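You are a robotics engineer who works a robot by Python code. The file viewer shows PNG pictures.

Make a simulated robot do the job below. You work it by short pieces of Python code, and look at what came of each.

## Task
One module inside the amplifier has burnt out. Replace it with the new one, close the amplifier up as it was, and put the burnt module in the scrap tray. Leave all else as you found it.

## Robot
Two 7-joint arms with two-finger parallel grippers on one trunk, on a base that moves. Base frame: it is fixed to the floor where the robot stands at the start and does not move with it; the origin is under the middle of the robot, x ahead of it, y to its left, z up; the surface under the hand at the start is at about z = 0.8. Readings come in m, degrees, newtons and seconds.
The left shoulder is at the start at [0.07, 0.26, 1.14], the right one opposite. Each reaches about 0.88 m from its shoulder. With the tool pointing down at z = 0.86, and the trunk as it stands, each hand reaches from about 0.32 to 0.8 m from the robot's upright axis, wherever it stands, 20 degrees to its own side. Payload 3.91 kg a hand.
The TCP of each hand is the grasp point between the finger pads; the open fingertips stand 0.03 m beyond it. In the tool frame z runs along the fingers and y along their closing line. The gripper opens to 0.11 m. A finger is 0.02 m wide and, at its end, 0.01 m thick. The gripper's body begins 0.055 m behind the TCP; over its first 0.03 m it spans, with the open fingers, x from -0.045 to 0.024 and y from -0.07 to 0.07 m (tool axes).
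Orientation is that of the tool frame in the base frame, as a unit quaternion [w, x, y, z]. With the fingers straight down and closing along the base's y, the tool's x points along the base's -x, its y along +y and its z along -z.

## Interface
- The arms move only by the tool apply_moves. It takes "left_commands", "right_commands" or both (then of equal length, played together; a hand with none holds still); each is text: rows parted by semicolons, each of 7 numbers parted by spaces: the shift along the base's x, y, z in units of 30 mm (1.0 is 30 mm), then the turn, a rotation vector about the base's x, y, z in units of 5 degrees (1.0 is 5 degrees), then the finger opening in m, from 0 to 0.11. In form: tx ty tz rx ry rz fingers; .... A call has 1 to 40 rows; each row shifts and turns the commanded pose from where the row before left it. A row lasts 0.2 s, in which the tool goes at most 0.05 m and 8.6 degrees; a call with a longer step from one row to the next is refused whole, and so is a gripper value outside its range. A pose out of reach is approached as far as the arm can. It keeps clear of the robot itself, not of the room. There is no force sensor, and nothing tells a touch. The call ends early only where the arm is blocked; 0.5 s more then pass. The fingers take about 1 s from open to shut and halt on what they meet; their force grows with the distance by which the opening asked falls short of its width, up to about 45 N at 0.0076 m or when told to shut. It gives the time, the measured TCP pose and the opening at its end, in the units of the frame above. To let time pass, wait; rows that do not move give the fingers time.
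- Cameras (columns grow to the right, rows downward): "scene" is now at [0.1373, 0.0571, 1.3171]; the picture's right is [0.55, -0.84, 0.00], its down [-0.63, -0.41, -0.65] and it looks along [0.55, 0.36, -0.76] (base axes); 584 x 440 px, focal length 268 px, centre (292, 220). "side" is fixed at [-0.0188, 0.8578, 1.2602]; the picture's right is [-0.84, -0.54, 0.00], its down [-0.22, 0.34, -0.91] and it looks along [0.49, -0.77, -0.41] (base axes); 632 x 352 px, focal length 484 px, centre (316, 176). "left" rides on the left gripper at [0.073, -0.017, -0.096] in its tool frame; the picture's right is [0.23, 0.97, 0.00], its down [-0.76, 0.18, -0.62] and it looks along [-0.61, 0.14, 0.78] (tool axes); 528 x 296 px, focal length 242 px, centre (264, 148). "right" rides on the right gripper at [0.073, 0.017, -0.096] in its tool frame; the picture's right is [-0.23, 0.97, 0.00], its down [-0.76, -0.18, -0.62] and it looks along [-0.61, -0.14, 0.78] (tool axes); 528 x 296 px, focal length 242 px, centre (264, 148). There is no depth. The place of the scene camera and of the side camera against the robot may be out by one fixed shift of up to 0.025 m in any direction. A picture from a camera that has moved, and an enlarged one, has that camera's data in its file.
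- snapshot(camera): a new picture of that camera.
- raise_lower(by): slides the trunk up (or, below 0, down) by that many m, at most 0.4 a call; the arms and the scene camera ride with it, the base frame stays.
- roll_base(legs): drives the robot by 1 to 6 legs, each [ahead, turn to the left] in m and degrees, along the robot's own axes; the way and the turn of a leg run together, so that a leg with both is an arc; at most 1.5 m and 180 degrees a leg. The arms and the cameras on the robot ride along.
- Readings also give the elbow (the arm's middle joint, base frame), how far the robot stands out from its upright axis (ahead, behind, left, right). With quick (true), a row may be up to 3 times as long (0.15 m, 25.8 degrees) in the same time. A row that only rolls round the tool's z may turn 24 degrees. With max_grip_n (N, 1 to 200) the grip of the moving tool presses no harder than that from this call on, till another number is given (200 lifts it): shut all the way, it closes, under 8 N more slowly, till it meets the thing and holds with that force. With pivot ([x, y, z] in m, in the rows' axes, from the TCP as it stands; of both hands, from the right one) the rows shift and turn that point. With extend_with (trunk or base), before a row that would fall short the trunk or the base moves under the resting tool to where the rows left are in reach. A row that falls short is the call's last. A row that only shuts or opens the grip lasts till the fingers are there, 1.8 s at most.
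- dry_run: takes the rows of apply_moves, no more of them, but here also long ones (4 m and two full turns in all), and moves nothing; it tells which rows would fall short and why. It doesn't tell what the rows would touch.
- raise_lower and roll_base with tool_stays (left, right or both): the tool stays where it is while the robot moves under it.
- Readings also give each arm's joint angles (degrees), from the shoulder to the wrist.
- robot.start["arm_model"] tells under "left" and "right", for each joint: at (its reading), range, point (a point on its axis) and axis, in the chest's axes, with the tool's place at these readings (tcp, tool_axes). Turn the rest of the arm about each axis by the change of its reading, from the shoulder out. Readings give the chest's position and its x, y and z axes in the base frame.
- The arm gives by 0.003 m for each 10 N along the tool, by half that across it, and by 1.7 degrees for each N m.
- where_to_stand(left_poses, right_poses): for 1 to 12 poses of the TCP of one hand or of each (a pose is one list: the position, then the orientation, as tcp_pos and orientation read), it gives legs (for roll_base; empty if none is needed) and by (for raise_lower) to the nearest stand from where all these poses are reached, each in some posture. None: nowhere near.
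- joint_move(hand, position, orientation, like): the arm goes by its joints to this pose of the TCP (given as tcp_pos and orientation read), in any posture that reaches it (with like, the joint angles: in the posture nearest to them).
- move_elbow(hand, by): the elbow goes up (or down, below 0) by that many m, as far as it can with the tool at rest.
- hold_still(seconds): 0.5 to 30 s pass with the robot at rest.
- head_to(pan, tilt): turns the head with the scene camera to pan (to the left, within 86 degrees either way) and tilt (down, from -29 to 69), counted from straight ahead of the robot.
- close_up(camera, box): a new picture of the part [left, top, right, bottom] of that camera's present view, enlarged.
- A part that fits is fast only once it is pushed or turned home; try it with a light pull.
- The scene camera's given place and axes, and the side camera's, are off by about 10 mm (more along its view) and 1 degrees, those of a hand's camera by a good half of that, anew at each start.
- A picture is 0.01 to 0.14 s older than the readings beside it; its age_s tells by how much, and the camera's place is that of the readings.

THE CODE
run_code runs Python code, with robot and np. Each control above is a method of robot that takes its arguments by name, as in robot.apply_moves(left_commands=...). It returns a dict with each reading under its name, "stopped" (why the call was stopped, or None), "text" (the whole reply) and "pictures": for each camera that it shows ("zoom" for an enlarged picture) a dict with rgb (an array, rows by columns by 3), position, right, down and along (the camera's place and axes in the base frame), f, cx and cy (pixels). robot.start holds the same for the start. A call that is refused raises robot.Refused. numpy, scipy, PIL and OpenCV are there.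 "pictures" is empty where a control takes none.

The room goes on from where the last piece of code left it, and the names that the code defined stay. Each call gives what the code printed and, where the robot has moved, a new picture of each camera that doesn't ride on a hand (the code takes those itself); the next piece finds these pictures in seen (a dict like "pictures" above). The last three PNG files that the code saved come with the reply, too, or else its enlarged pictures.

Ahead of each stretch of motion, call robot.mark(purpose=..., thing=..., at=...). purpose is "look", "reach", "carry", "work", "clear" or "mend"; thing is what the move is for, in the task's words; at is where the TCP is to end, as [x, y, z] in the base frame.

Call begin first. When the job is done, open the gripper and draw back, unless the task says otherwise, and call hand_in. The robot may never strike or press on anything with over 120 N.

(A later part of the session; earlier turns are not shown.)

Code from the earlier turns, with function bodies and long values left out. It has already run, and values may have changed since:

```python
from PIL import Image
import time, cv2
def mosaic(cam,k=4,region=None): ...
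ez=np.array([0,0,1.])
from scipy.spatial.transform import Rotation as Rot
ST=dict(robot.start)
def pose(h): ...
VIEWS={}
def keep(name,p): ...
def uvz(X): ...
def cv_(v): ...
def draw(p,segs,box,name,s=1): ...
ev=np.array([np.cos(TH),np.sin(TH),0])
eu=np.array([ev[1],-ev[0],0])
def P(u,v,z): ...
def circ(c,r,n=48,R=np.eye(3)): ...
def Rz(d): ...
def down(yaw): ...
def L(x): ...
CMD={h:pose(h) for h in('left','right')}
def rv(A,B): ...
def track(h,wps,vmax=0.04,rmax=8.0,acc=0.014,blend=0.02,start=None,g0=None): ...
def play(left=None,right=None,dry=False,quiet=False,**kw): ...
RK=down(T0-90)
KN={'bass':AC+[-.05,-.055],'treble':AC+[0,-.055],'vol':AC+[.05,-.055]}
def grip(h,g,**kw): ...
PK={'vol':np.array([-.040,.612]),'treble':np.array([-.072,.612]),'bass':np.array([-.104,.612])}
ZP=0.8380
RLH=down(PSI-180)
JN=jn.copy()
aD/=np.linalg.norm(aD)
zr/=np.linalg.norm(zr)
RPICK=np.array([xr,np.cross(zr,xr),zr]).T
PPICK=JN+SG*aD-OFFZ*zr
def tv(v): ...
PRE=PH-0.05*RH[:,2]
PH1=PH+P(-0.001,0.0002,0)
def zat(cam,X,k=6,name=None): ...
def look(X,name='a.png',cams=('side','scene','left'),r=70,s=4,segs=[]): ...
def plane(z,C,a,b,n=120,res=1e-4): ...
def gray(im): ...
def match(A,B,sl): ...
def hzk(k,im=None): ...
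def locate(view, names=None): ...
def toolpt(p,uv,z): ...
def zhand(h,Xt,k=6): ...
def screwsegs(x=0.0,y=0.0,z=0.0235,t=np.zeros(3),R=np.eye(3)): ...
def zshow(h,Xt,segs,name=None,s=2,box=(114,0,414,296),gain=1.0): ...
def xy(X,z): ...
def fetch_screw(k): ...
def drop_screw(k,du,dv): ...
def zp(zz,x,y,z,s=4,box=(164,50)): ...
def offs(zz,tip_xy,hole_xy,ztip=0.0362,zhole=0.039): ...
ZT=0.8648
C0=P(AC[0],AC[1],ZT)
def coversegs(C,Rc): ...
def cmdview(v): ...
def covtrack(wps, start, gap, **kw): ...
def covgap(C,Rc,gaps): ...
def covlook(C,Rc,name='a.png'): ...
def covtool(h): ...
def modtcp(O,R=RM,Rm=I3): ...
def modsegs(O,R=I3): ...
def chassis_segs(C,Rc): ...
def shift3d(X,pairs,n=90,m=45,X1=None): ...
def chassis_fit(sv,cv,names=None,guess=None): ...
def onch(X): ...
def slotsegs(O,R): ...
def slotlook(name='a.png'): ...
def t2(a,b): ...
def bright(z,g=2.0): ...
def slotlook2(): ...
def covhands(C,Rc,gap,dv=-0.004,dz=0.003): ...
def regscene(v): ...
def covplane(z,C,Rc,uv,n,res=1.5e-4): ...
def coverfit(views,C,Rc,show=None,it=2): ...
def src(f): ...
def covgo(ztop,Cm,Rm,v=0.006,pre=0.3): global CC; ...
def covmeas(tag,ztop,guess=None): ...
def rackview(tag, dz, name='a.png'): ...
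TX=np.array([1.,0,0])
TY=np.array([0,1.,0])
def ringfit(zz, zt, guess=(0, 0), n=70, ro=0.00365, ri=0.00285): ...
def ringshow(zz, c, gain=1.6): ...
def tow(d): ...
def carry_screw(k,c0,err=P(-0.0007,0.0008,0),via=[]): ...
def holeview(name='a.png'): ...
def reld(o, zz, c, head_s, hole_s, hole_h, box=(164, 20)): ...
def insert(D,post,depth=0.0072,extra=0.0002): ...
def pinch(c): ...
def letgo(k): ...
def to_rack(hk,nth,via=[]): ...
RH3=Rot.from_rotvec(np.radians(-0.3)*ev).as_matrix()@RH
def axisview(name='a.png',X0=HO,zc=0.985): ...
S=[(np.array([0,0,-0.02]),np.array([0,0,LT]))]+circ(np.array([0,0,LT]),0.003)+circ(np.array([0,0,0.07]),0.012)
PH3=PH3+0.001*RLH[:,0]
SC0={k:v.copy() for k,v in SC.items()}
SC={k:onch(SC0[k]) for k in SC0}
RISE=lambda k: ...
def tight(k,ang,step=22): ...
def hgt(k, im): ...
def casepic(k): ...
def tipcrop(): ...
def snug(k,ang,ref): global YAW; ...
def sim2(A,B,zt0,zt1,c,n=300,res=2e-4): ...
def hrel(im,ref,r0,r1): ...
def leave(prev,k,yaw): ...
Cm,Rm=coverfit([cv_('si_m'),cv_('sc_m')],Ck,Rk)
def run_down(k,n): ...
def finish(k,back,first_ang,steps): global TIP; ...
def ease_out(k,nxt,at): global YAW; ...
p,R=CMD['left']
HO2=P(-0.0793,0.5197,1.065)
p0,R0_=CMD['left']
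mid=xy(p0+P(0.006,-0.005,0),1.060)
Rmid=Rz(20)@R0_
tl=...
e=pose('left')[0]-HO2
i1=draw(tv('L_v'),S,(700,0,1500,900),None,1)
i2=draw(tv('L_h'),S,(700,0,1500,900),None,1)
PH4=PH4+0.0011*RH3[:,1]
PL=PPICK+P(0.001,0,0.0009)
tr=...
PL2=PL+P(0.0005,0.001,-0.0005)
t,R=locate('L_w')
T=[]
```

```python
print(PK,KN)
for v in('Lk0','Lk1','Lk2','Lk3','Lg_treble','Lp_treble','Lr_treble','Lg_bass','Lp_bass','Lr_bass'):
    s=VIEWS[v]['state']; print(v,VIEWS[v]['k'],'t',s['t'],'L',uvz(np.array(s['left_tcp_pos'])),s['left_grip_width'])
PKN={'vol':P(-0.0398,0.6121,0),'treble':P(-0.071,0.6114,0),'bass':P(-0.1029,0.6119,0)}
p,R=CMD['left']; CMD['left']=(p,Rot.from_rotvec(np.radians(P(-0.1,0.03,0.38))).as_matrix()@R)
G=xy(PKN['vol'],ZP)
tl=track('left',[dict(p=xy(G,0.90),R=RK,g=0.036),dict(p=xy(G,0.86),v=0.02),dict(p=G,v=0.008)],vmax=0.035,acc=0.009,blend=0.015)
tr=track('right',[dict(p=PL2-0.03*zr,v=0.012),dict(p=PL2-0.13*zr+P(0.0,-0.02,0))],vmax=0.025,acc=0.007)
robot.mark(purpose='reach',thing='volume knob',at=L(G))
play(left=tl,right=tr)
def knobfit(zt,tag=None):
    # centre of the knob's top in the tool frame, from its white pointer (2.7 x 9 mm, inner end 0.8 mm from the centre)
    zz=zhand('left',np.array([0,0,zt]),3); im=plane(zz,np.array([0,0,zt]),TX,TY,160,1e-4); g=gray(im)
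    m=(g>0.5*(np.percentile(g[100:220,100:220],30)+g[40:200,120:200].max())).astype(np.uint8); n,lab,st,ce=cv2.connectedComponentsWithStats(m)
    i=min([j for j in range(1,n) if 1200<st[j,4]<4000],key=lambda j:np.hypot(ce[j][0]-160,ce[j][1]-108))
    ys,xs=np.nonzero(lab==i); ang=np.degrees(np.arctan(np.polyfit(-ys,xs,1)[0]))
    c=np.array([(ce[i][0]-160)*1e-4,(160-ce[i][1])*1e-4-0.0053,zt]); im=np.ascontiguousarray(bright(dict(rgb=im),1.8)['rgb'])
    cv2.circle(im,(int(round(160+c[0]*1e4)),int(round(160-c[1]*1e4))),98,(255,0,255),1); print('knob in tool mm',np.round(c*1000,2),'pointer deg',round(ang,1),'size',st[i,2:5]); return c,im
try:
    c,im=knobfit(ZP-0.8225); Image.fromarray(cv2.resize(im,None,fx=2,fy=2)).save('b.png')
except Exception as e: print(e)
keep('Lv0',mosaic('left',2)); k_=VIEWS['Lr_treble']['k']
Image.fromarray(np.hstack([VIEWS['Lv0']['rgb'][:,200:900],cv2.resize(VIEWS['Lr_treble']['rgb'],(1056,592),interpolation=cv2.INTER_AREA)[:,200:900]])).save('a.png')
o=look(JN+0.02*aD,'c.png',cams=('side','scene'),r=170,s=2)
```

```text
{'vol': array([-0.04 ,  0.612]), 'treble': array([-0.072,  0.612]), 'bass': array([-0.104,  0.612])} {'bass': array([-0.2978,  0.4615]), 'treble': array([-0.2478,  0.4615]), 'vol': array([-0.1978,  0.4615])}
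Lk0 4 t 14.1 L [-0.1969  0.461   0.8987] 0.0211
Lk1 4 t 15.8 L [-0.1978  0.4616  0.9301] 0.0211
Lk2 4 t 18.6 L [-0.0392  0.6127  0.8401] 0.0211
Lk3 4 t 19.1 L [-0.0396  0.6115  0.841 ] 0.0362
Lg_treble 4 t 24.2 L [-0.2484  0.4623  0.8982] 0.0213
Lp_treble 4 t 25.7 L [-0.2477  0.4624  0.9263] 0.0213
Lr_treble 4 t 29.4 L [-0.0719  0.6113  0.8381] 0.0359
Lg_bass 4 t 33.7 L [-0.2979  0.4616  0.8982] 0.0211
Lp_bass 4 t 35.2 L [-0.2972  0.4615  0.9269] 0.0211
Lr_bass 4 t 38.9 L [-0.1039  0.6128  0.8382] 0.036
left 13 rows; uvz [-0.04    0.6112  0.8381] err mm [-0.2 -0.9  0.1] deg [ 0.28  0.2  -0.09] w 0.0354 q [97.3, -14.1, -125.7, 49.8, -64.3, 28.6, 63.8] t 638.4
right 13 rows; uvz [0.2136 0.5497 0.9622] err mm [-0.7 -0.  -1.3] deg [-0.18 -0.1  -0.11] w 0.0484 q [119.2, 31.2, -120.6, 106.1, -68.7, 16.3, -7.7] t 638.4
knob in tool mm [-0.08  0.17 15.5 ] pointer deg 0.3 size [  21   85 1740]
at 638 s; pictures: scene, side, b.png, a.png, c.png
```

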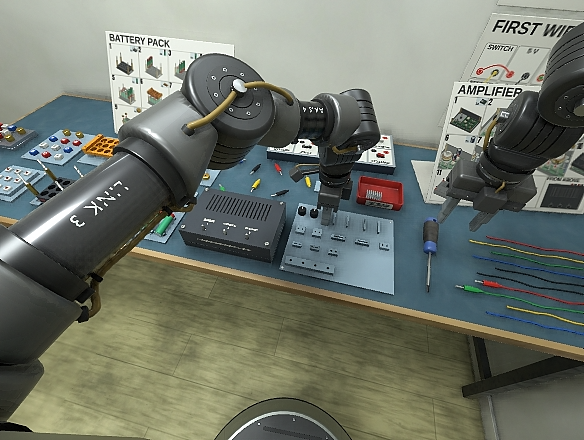

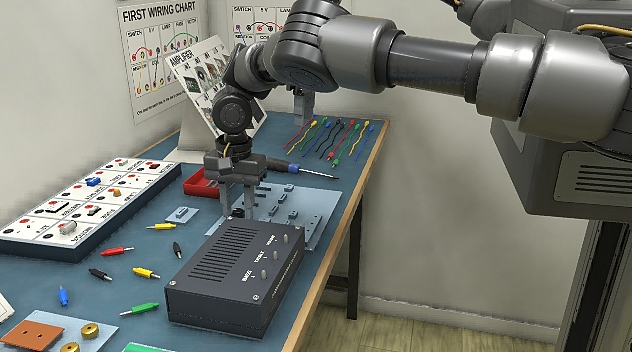

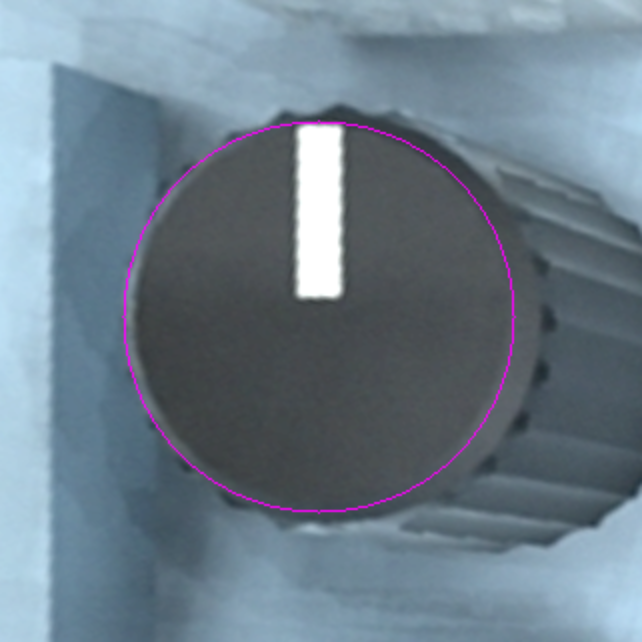

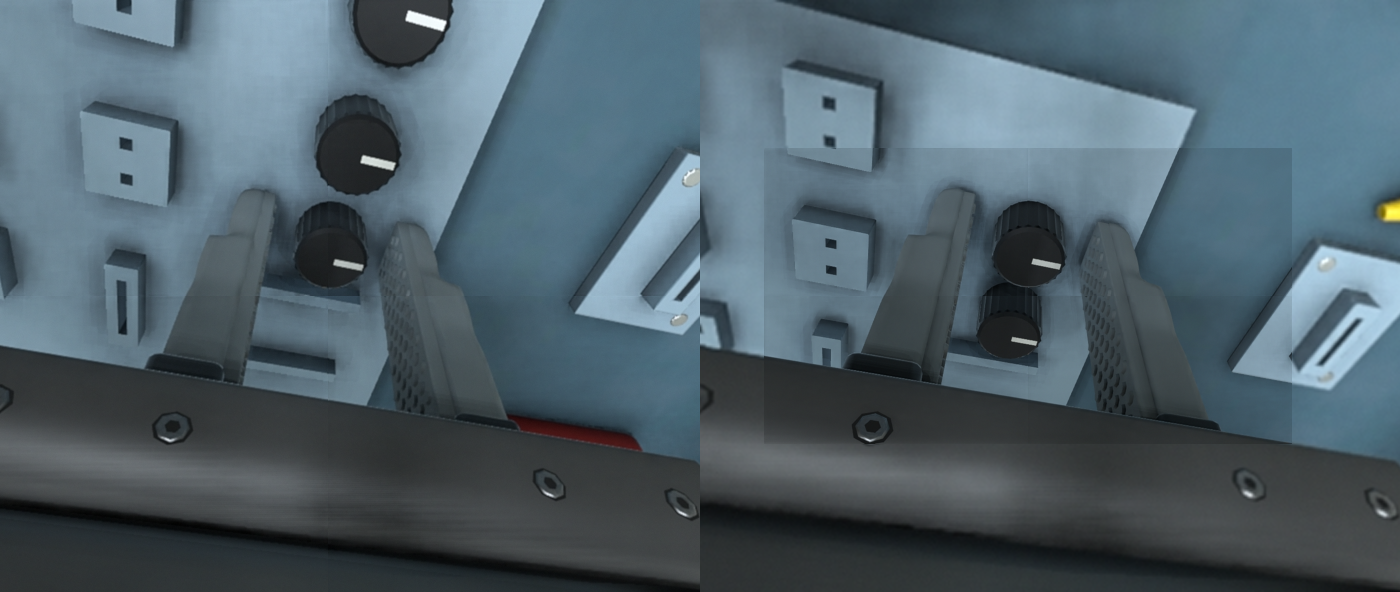

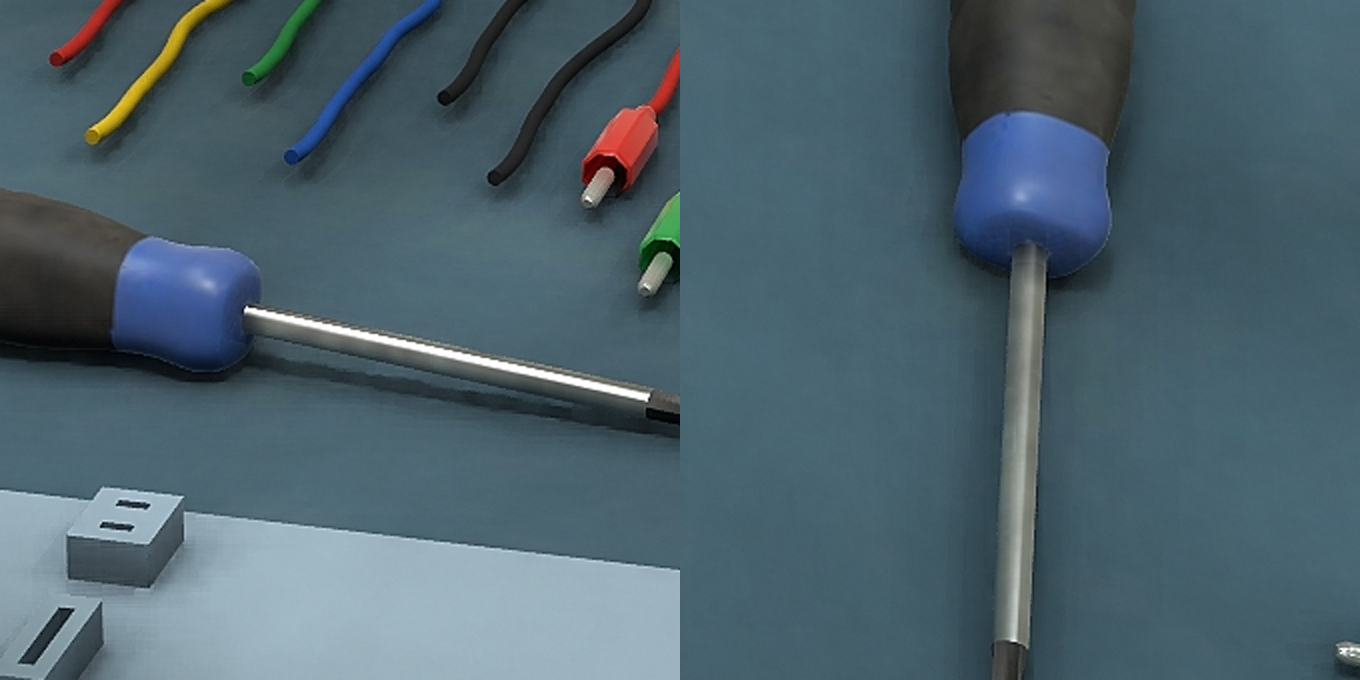

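```python
A_=np.array([np.r_[SC0[k][:2],1] for k in SC]); B_=np.array([SC[k][:2] for k in SC]); M_=np.linalg.lstsq(A_,B_,rcond=None)[0]
SH={}
for k,du in(('bass',-0.05),('treble',0),('vol',0.05)):
    X=C0+P(du,-0.055,0); SH[k]=np.r_[np.r_[X[:2],1]@M_,0.879]; print(k,uvz(SH[k]))
T=[]
for cam in('side','scene'):
    row=[]
    for k in SH:
        z=zat(cam,SH[k]); X=SH[k]-[0,0,0.006]; d=X-z['position']; d[2]=0; d/=np.linalg.norm(d); rt=np.cross(d,ez)
        im=np.ascontiguousarray(plane(bright(z,1.3),X,rt,ez,240,0.5e-4)[:,90:391]); cv2.line(im,(150,0),(150,100),(255,0,255),1); cv2.line(im,(0,120),(60,120),(255,0,255),1); row.append(im)
        g=gray(im)[190:260].mean(0); m=g>0.5*(g[:40].mean()+g[120:180].mean()); xs=np.nonzero(m[60:240])[0]+60; print(cam,k,'centre off mm',round((xs.min()+xs.max()-300)*0.025,2),'width',round((xs.max()-xs.min())*0.05,2),uvz(rt))
    T.append(np.hstack(row))
Image.fromarray(np.vstack(T)).save('c.png')
grip('left',0.0,max_grip_n=30)
assert 0.020<ST['left_grip_width']<0.0225
c,im=knobfit(ZP-0.8225)
KOFF=np.array([0.0004,-0.0001,0])
ZKH=0.879+0.0325+0.003
def carry_knob(k,c,name):
    p0=CMD['left'][0]; T=xy(SH[k]-tow(c+KOFF),ZKH)
    robot.mark(purpose='carry',thing=name,at=L(xy(T,0.898)))
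    play(left=track('left',[dict(p=xy(p0,0.862),v=0.012),dict(p=xy(p0,0.934),v=0.03),dict(p=xy(T,0.934)),dict(p=T,v=0.008)],vmax=0.035,acc=0.008,blend=0.008))
    c2,im=knobfit(ZP-0.8225)
    S_=[(SH[k]-[0,0,0.014],SH[k]+[0,0,0.02])]
    return c2,look(SH[k]+[0,0,0.003],'a.png',r=110,s=2.5 if False else 3,cams=('side','scene'),segs=S_)
c2,o=carry_knob('vol',c,'volume knob')
zz,im=zshow('left',np.array([0,0,0.032]),circ(np.array([0,0,0.0325])+xy(c2+KOFF,0),0.011)+circ(xy(c2+KOFF,ZKH-ZT),0.004),'b.png',s=3,box=(114,0,414,296),gain=1.6)
```

```text
bass [-0.2941  0.46    0.879 ]
treble [-0.2441  0.4602  0.879 ]
vol [-0.1941  0.4605  0.879 ]
side bass centre off mm -0.4 width 5.7 [ 0.3756 -0.9268  0.    ]
side treble centre off mm -0.38 width 5.65 [ 0.3474 -0.9377  0.    ]
side vol centre off mm -0.35 width 5.7 [ 0.323  -0.9464  0.    ]
scene bass centre off mm 0.08 width 5.15 [0.7623 0.6472 0.    ]
scene treble centre off mm -0.5 width 4.1 [0.8241 0.5664 0.    ]
scene vol centre off mm -0.48 width 4.25 [0.8851 0.4655 0.    ]
left 1 rows; uvz [-0.0395  0.6116  0.8386] err mm [ 0.3 -0.5  0.6] deg [ 0.21  0.3  -0.09] w 0.0213 q [97.3, -14.3, -125.8, 49.5, -64.3, 28.8, 63.7] t 639.7
knob in tool mm [ 0.78 -0.19 15.5 ] pointer deg 0.3 size [  21   84 1662]
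left 16 rows; uvz [-0.1938  0.4615  0.9137] err mm [-0.9  0.7 -0.8] deg [-0.07  0.09  0.01] w 0.0213 q [110.7, 21.6, -112.7, 113.8, -69.0, 11.8, 85.9] t 643.3
knob in tool mm [ 0.81 -1.15 15.5 ] pointer deg 0.1 size [  21   68 1239]
at 643 s; pictures: scene, side, c.png, a.png, b.png
```

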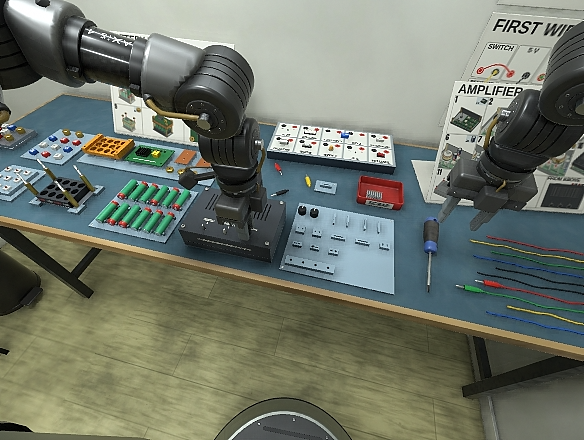

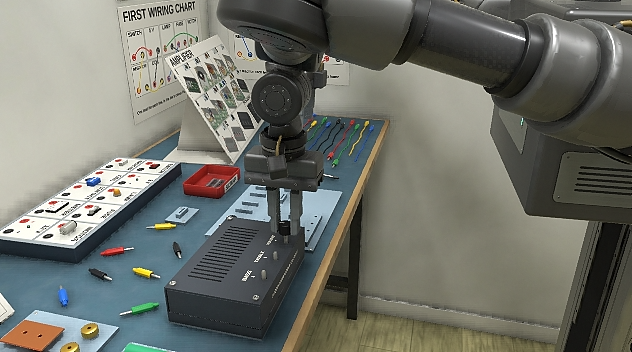

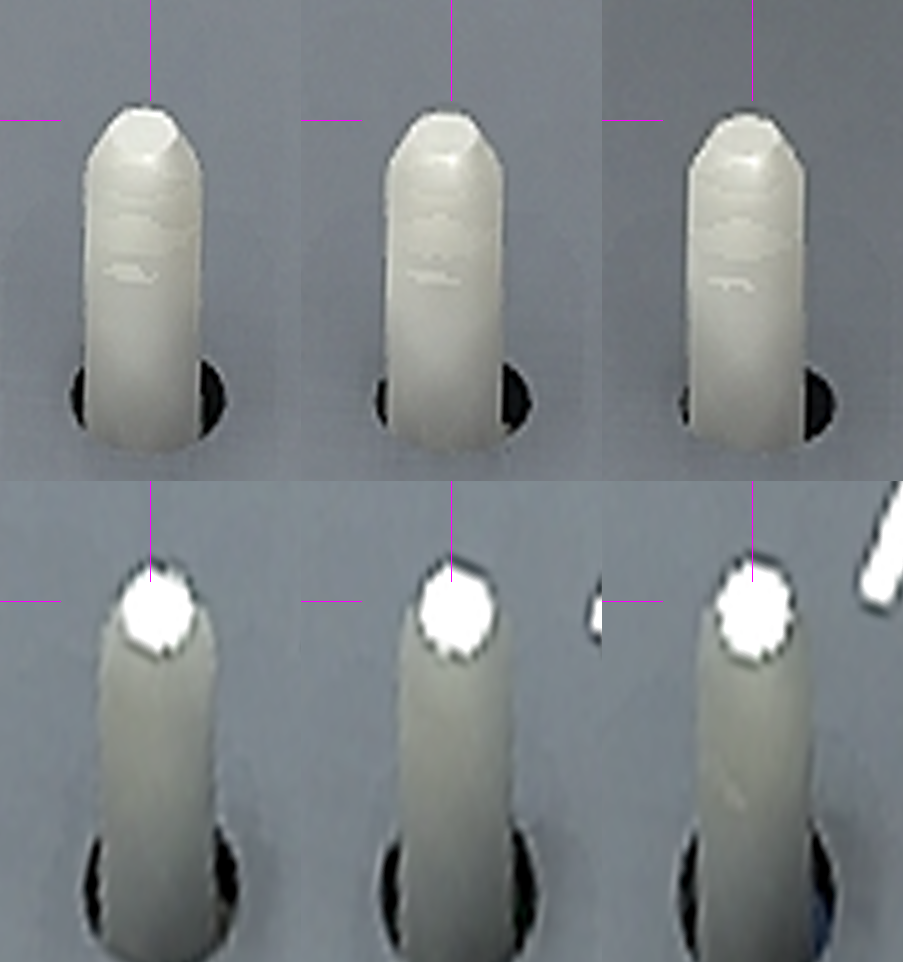

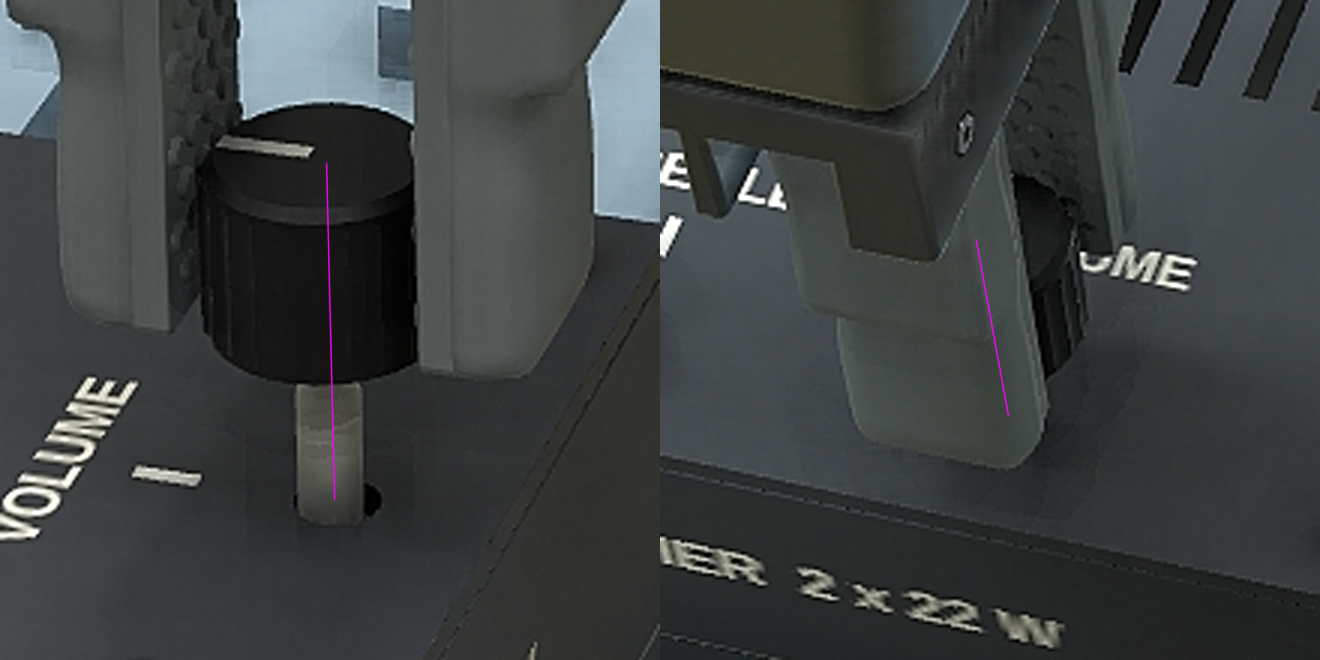

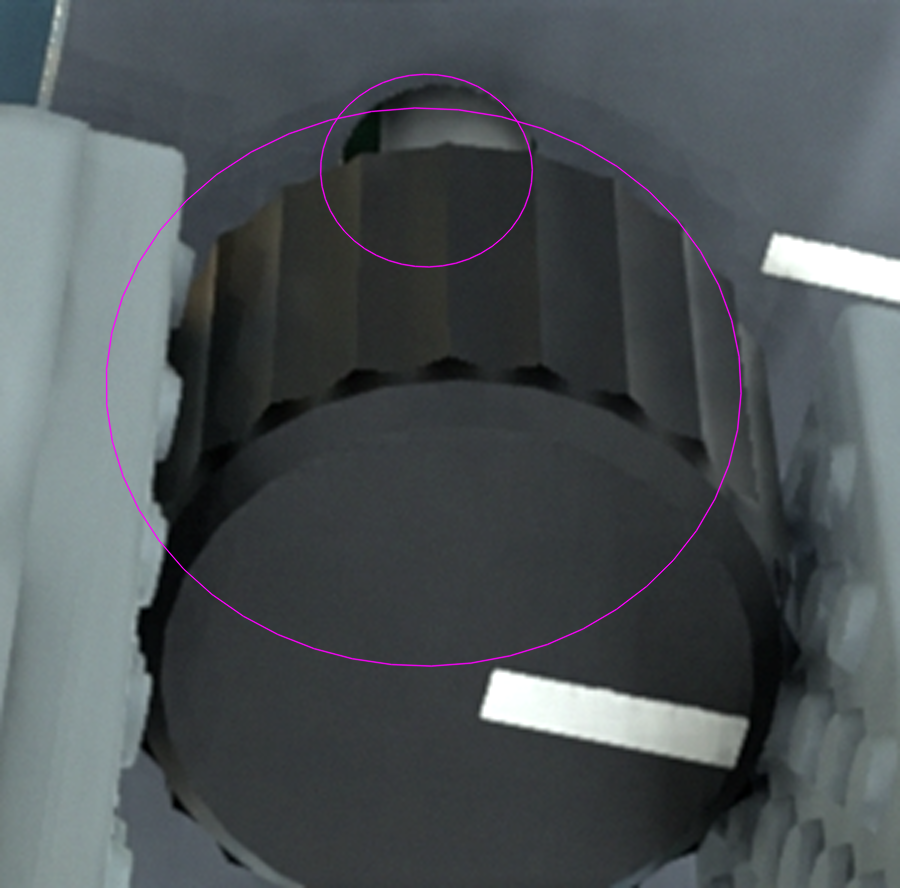

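```python
def knobstrip(k,z=None,X=None):
    X=xy(SH[k],0.875) if X is None else X; z=zat('side',X) if z is None else z
    d=X-z['position']; d[2]=0; d/=np.linalg.norm(d); return plane(bright(z,2.2),X,np.cross(d,ez),ez,200,1e-4)
KREF={k:knobstrip(k,cv_('si0'),xy(C0+P(du,-0.055,0),0.875)) for k,du in(('bass',-0.05),('treble',0),('vol',0.05))}
def knobz(k,im):
    a=gray(im).astype(np.float32); b=gray(KREF[k]).astype(np.float32)
    # pointer on the top face, and the lower rim against the cover
    out=[]
    for sl in((slice(95,140),slice(130,230)),(slice(320,385),slice(150,240))):
        m=cv2.matchTemplate(a[max(0,sl[0].start-80):min(401,sl[0].stop+15),sl[1].start-15:sl[1].stop+15],b[sl],cv2.TM_CCOEFF_NORMED); iy,ix=np.unravel_index(m.argmax(),m.shape)
        out.append((round((sl[0].start-max(0,sl[0].start-80)-iy)*0.1,1),round((ix-15)*0.1,1),round(float(m.max()),2)))
    return [tuple(float(x) for x in t) for t in out]
def kshow(L_,name='a.png'):
    T=[]
    for lab,im in L_:
        im=np.ascontiguousarray(im.copy()); cv2.putText(im,lab,(130,20),0,0.6,(255,0,255),1)
        for y in(123,355): cv2.line(im,(0,y),(401,y),(255,255,0),1)
        T.append(im)
    Image.fromarray(np.hstack(T)).save(name)
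robot.mark(purpose='work',thing='volume knob',at=L(xy(CMD['left'][0],0.895)))
T=CMD['left'][0]+P(-0.0003,0,0)
play(left=track('left',[dict(p=xy(T,0.8985))],vmax=0.003))
i1=knobstrip('vol'); print('down',knobz('vol',i1))
play(left=track('left',[dict(p=xy(T,0.8945))],vmax=0.0015))
i2=knobstrip('vol'); print('pressed',knobz('vol',i2))
kshow([('down',i1),('pressed',i2),('orig',KREF['vol'])])
```

```text
left 6 rows; uvz [-0.1928  0.4614  0.8988] err mm [0.4 0.6 0.3] deg [-0.07  0.09  0.01] w 0.0213 q [109.4, 21.2, -114.3, 113.4, -67.5, 10.1, 85.8] t 644.7
down [(1.0, -0.3, 0.87), (0.4, 0.4, 0.93)]
left 3 rows; uvz [-0.1926  0.4599  0.8992] err mm [ 0.6 -0.8  4.7] deg [ 0.12  0.23 -0.15] w 0.0213 q [109.2, 21.2, -114.3, 113.5, -67.6, 9.6, 85.8] t 645.6
pressed [(-0.1, -0.1, 0.88), (0.0, 0.1, 0.95)]
at 646 s; pictures: scene, side, a.png
```

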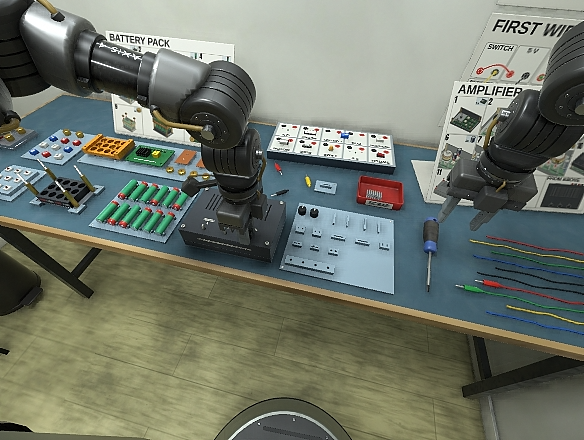

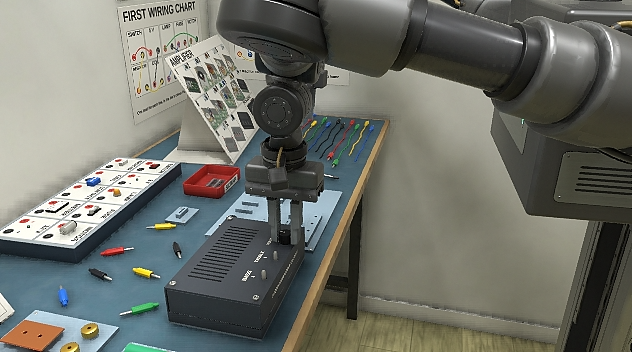

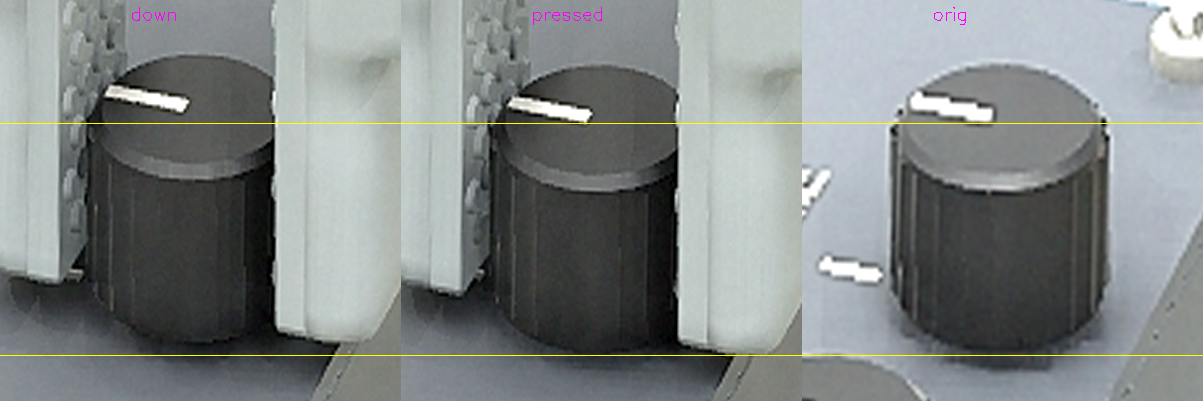

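```python
play(left=track('left',[dict(p=xy(T,0.8990))],vmax=0.0015))
i3=knobstrip('vol'); print('pulled',knobz('vol',i3))
kshow([('pressed',i2),('pulled',i3),('orig',KREF['vol'])])
```

```text
left 4 rows; uvz [-0.1926  0.4601  0.8992] err mm [ 0.5 -0.7  0.2] deg [ 0.02  0.16 -0.15] w 0.0213 q [109.2, 21.2, -114.2, 113.6, -67.6, 9.7, 85.9] t 646.7
pulled [(-0.1, -0.1, 0.87), (0.0, -0.1, 0.95)]
at 647 s; pictures: scene, side, a.png
```

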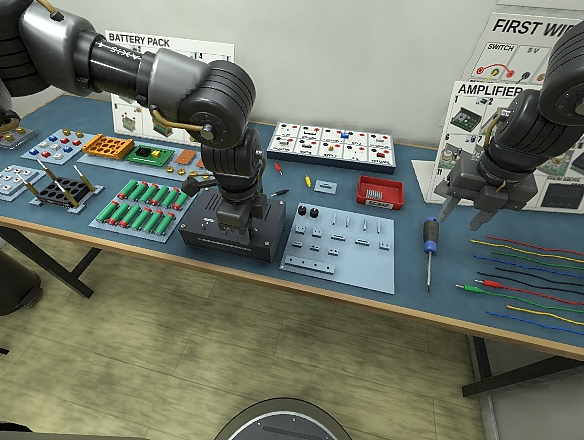

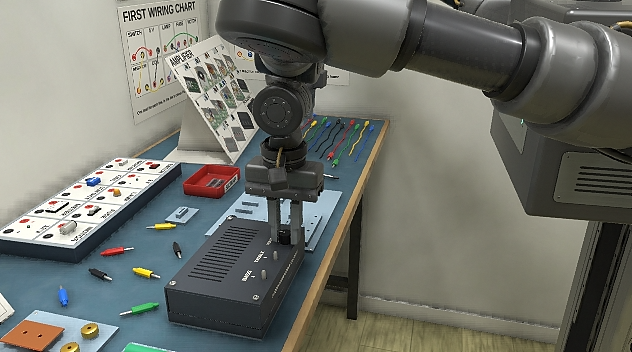

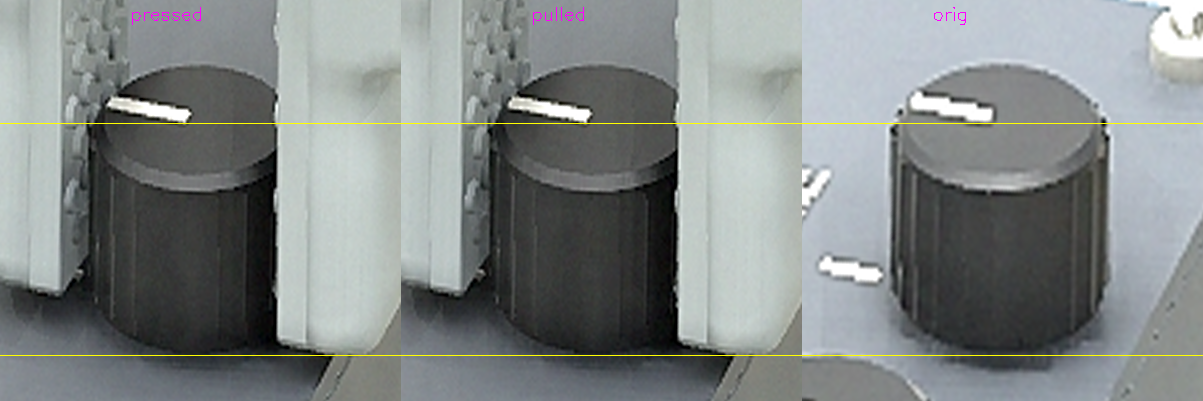

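```python
play(left=[(xy(T,0.9001),RK,0.0)])
i4=knobstrip('vol'); print('pulled',knobz('vol',i4))
kshow([('pressed',i2),('pulled',i4),('orig',KREF['vol'])])
```

```text
left 1 rows; uvz [-0.1926  0.4601  0.8992] err mm [ 0.5 -0.7 -0.9] deg [ 0.02  0.16 -0.15] w 0.0213 q [109.2, 21.3, -114.2, 113.6, -67.6, 9.7, 85.9] t 647.1
pulled [(-0.1, -0.1, 0.87), (0.0, 0.1, 0.95)]
at 647 s; pictures: scene, side, a.png
```

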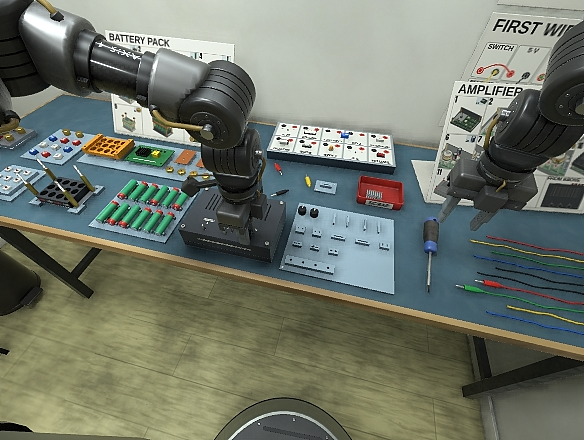

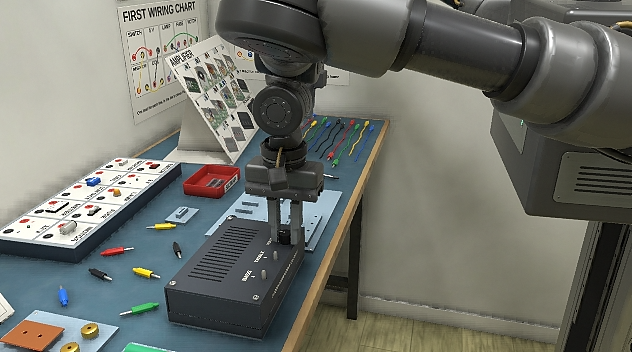

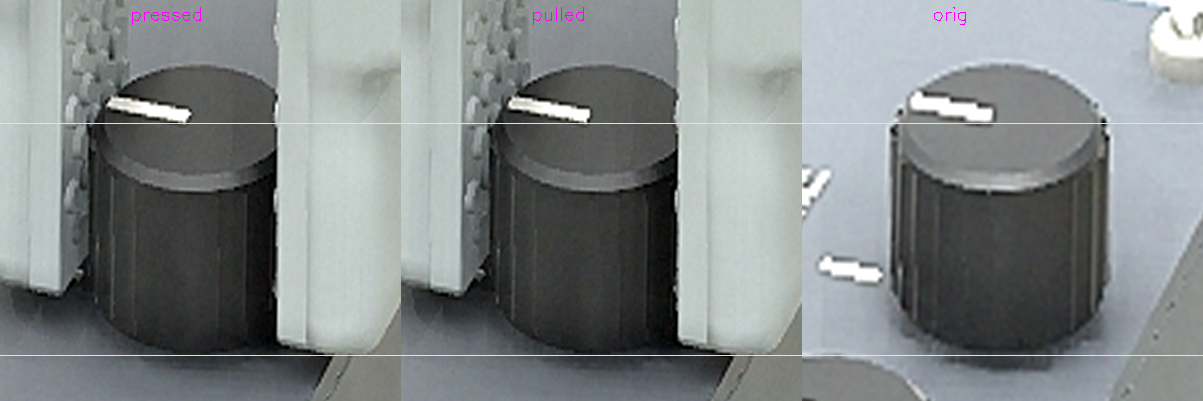

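```python
def release_knob(k,name,before):
    robot.mark(purpose='clear',thing=name,at=L(xy(CMD['left'][0],0.93)))
    grip('left',0.036); im=knobstrip(k); print('free',knobz(k,im)); kshow([('pulled',before),('let go',im),('orig',KREF[k])],'c.png')
def to_knob(k,name):
    p0=CMD['left'][0]; G=xy(PKN[k],ZP)
    robot.mark(purpose='reach',thing=name,at=L(G))
    play(left=track('left',[dict(p=xy(p0,0.916),v=0.012),dict(p=xy(p0,0.936),v=0.025),dict(p=xy(G,0.93)),dict(p=xy(G,0.86),v=0.025),dict(p=G,v=0.008)],vmax=0.04,acc=0.01,blend=0.008))
    c,im=knobfit(ZP-0.8225); Image.fromarray(cv2.resize(im,None,fx=2,fy=2)).save('b.png'); return c
release_knob('vol','volume knob',i4)
c=to_knob('treble','treble knob')
```

```text
left 1 rows; uvz [-0.1933  0.461   0.9003] err mm [-0.1  0.2  0.2] deg [ 0.12  0.23 -0.15] w 0.0359 q [109.4, 21.3, -114.1, 113.6, -67.7, 10.0, 85.8] t 647.7
free [(-0.1, 0.0, 0.88), (0.0, 0.2, 0.96)]
left 15 rows; uvz [-0.0703  0.6108  0.8378] err mm [ 0.7 -0.6 -0.2] deg [-0.14  0.18 -0.15] w 0.0359 q [98.1, -8.9, -123.6, 55.3, -64.8, 25.8, 63.1] t 651.1
knob in tool mm [ 0.82  0.03 15.5 ] pointer deg 0.1 size [  21   85 1698]
at 651 s; pictures: scene, side, c.png, b.png
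```

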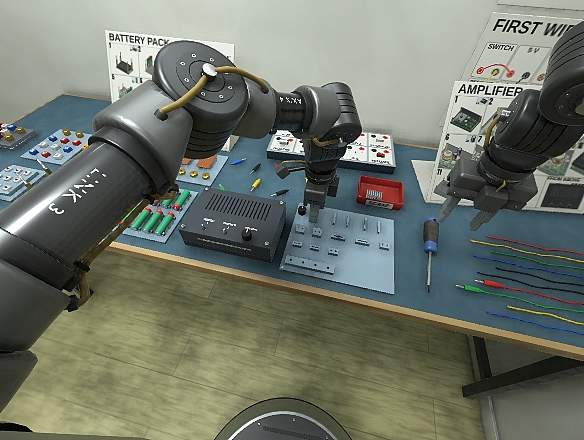

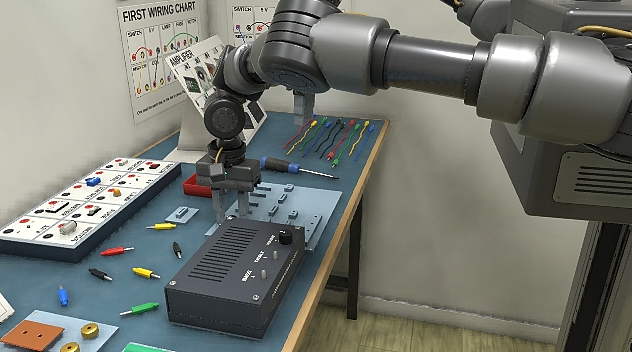

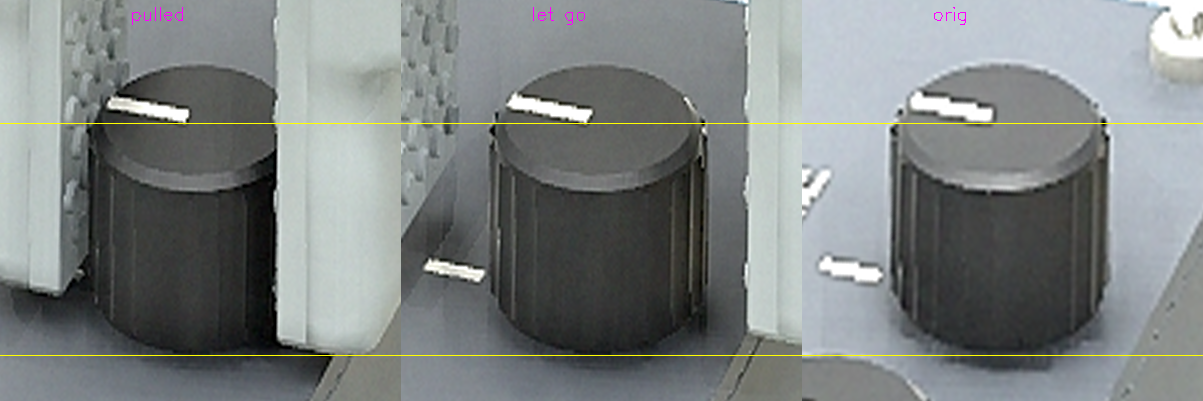

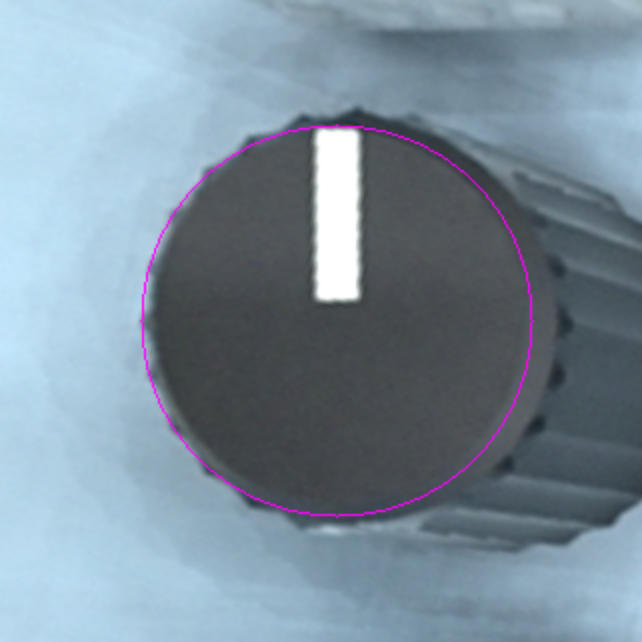

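```python
def take_knob(k,name):
    grip('left',0.0,max_grip_n=30)
    assert 0.020<ST['left_grip_width']<0.0225
    c,im=knobfit(ZP-0.8225); c[1]=-0.0002
    c2,o=carry_knob(k,c,name)
    z=zat('side',SH[k]); X=xy(SH[k],0.884); d=X-z['position']; d[2]=0; d/=np.linalg.norm(d); i1=np.ascontiguousarray(plane(bright(z,2.2),X,np.cross(d,ez),ez,240,1e-4))
    z=zat('scene',SH[k]); d=X-z['position']; d[2]=0; d/=np.linalg.norm(d); i2=np.ascontiguousarray(plane(bright(z,2.2),X,np.cross(d,ez),ez,240,1e-4))
    for im,off in((i1,-4),(i2,2)):
        for x in(-109,0,109): cv2.line(im,(240+off+x,0),(240+off+x,40),(255,0,255),1); cv2.line(im,(240+off+x,150),(240+off+x,170),(255,0,255),1); cv2.line(im,(240+off+x,260),(240+off+x,280),(255,0,255),1)
    Image.fromarray(cv2.resize(np.hstack([i1,i2]),None,fx=1.5,fy=1.5,interpolation=cv2.INTER_CUBIC)).save('a.png')
    zshow('left',np.array([0,0,0.032]),circ(np.array([0,0,0.0325])+xy(c+KOFF,0),0.011)+circ(xy(c+KOFF,ZKH-ZT),0.004),'b.png',s=3,box=(114,0,414,296),gain=1.6)
take_knob('treble','treble knob')
```

```text
left 1 rows; uvz [-0.0717  0.6122  0.8388] err mm [-0.7  0.8  0.8] deg [-0.14  0.18 -0.15] w 0.021 q [98.0, -8.9, -123.6, 55.3, -64.8, 25.8, 63.0] t 652.2
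knob in tool mm [-0.13 -0.31 15.5 ] pointer deg -0.0 size [  21   84 1633]
left 16 rows; uvz [-0.2431  0.4616  0.9139] err mm [ 0.7  1.1 -0.6] deg [-0.14  0.18 -0.15] w 0.021 q [112.3, 28.2, -115.8, 115.2, -68.6, 11.5, 80.1] t 655.8
Traceback (most recent call last):
  File "code154", line 12, in <module>
    take_knob('treble','treble knob')
    ~~~~~~~~~^^^^^^^^^^^^^^^^^^^^^^^^
  File "code154", line 5, in take_knob
    c2,o=carry_knob(k,c,name)
         ~~~~~~~~~~^^^^^^^^^^
  File "code149", line 23, in carry_knob
    c2,im=knobfit(ZP-0.8225)
          ~~~~~~~^^^^^^^^^^^
  File "code148", line 15, in knobfit
    i=min([j for j in range(1,n) if 1200<st[j,4]<4000],key=lambda j:np.hypot(ce[j][0]-160,ce[j][1]-108))
ValueError: min() iterable argument is empty
at 656 s; pictures: scene, side, 2115_zoom.png, 2117_zoom.png
```

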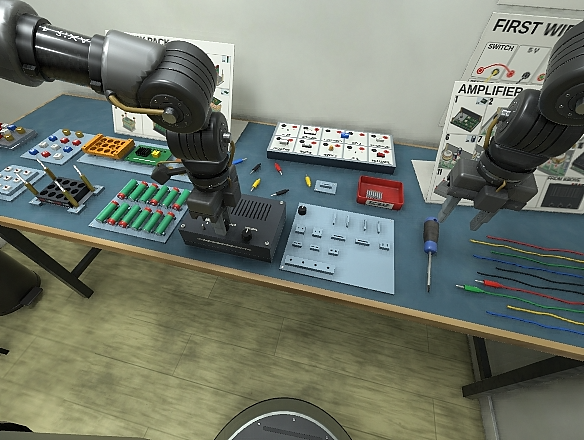

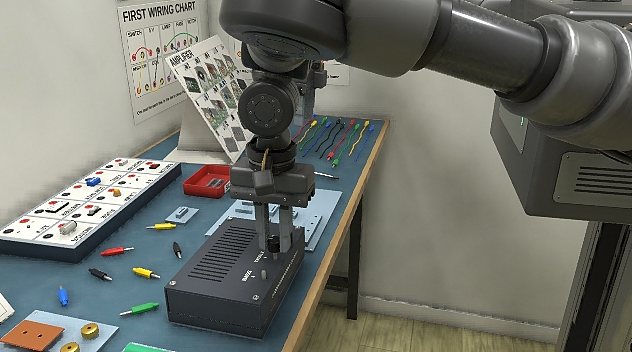

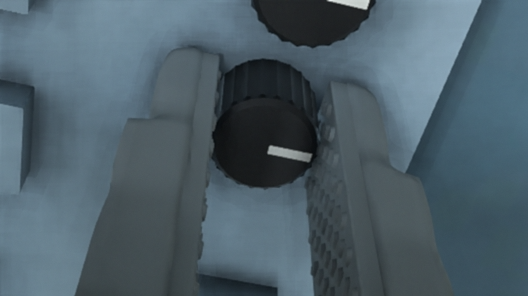

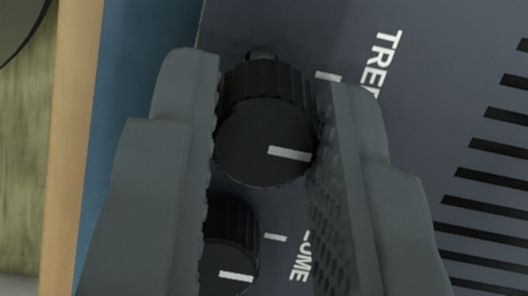

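```python
def knobcheck(k,c):
    z=zat('side',SH[k]); X=xy(SH[k],0.884); d=X-z['position']; d[2]=0; d/=np.linalg.norm(d); i1=np.ascontiguousarray(plane(bright(z,2.2),X,np.cross(d,ez),ez,240,1e-4))
    z=zat('scene',SH[k]); d=X-z['position']; d[2]=0; d/=np.linalg.norm(d); i2=np.ascontiguousarray(plane(bright(z,2.2),X,np.cross(d,ez),ez,240,1e-4))
    for im,off in((i1,-4),(i2,2)):
        for x in(-109,0,109): cv2.line(im,(240+off+x,0),(240+off+x,40),(255,0,255),1); cv2.line(im,(240+off+x,150),(240+off+x,170),(255,0,255),1); cv2.line(im,(240+off+x,260),(240+off+x,280),(255,0,255),1)
    Image.fromarray(cv2.resize(np.hstack([i1,i2]),None,fx=1.5,fy=1.5,interpolation=cv2.INTER_CUBIC)).save('a.png')
    zshow('left',np.array([0,0,0.032]),circ(np.array([0,0,0.0325])+xy(c+KOFF,0),0.011)+circ(xy(c+KOFF,ZKH-ZT),0.004),'b.png',s=3,box=(114,0,414,296),gain=1.6)
knobcheck('treble',np.array([-0.00013,-0.0002,0]))
```

```text
at 656 s; pictures: a.png, b.png
```

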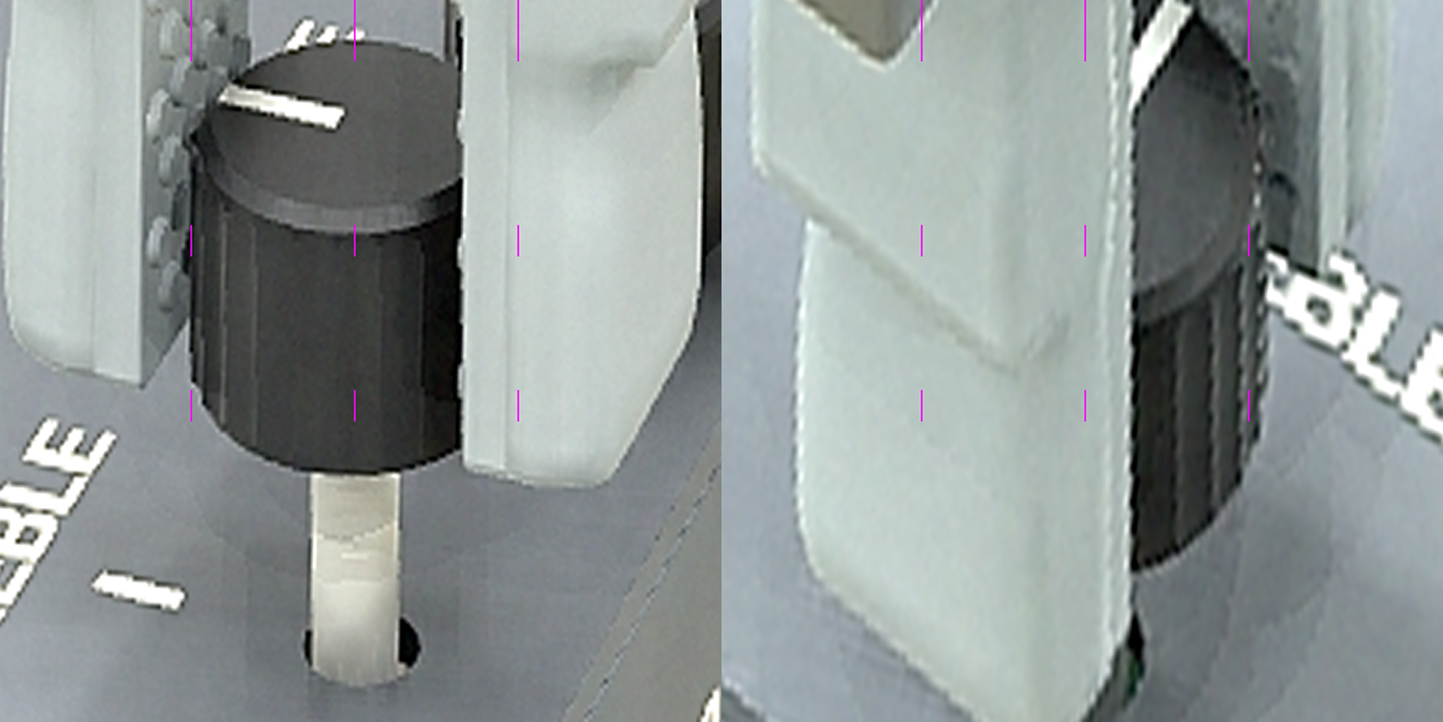

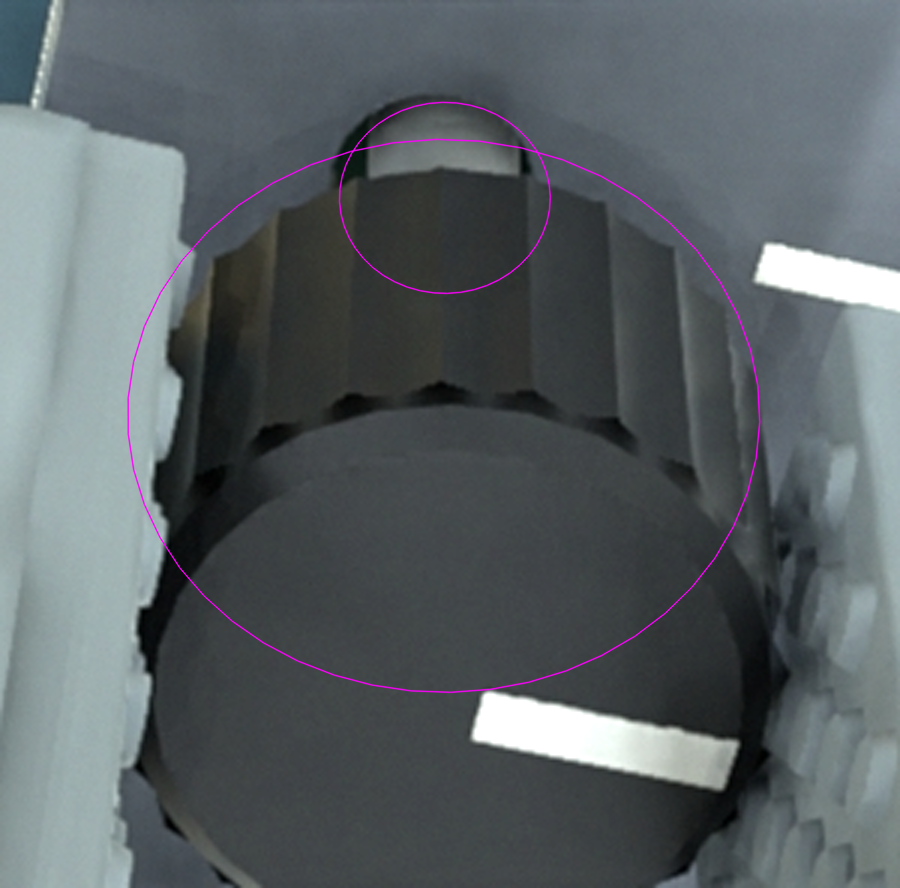

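```python
def seat_knob(k,name,d):
    p0=CMD['left'][0]; T=p0+d
    robot.mark(purpose='work',thing=name,at=L(xy(T,0.8945)))
    a=[(xy(T,p0[2]-0.0008),RK,0.0)]
    a+=track('left',[dict(p=xy(T,0.8995),v=0.003),dict(p=xy(T,0.8943),v=0.0015)],vmax=0.003,blend=0,start=a[0][:2])
    play(left=a)
    i2=knobstrip(k); h=knobz(k,i2); print('pressed',h)
    if abs(h[0][0])>0.4:
        kshow([('pressed',i2),('orig',KREF[k])]); return None
    play(left=track('left',[dict(p=xy(T,0.9000))],vmax=0.0017))
    i4=knobstrip(k); print('pulled',knobz(k,i4))
    kshow([('pressed',i2),('pulled',i4),('orig',KREF[k])]); return i4
i4=seat_knob('treble','treble knob',P(-0.00095,-0.0003,0))
```

```text
left 9 rows; uvz [-0.2433  0.4609  0.8986] err mm [1.4 0.7 4.3] deg [ 0.02  0.16 -0.15] w 0.021 q [110.2, 28.3, -116.4, 114.8, -68.0, 9.3, 79.7] t 657.7
pressed [(0.0, -0.3, 0.9), (-0.8, -0.3, 0.85)]
left 4 rows; uvz [-0.2434  0.4611  0.8986] err mm [ 1.4  0.8 -1.4] deg [-0.14  0.18 -0.15] w 0.021 q [110.3, 28.3, -116.3, 114.9, -68.1, 9.5, 79.8] t 658.6
pulled [(0.0, -0.3, 0.9), (-0.8, 0.0, 0.85)]
at 659 s; pictures: scene, side, a.png
```

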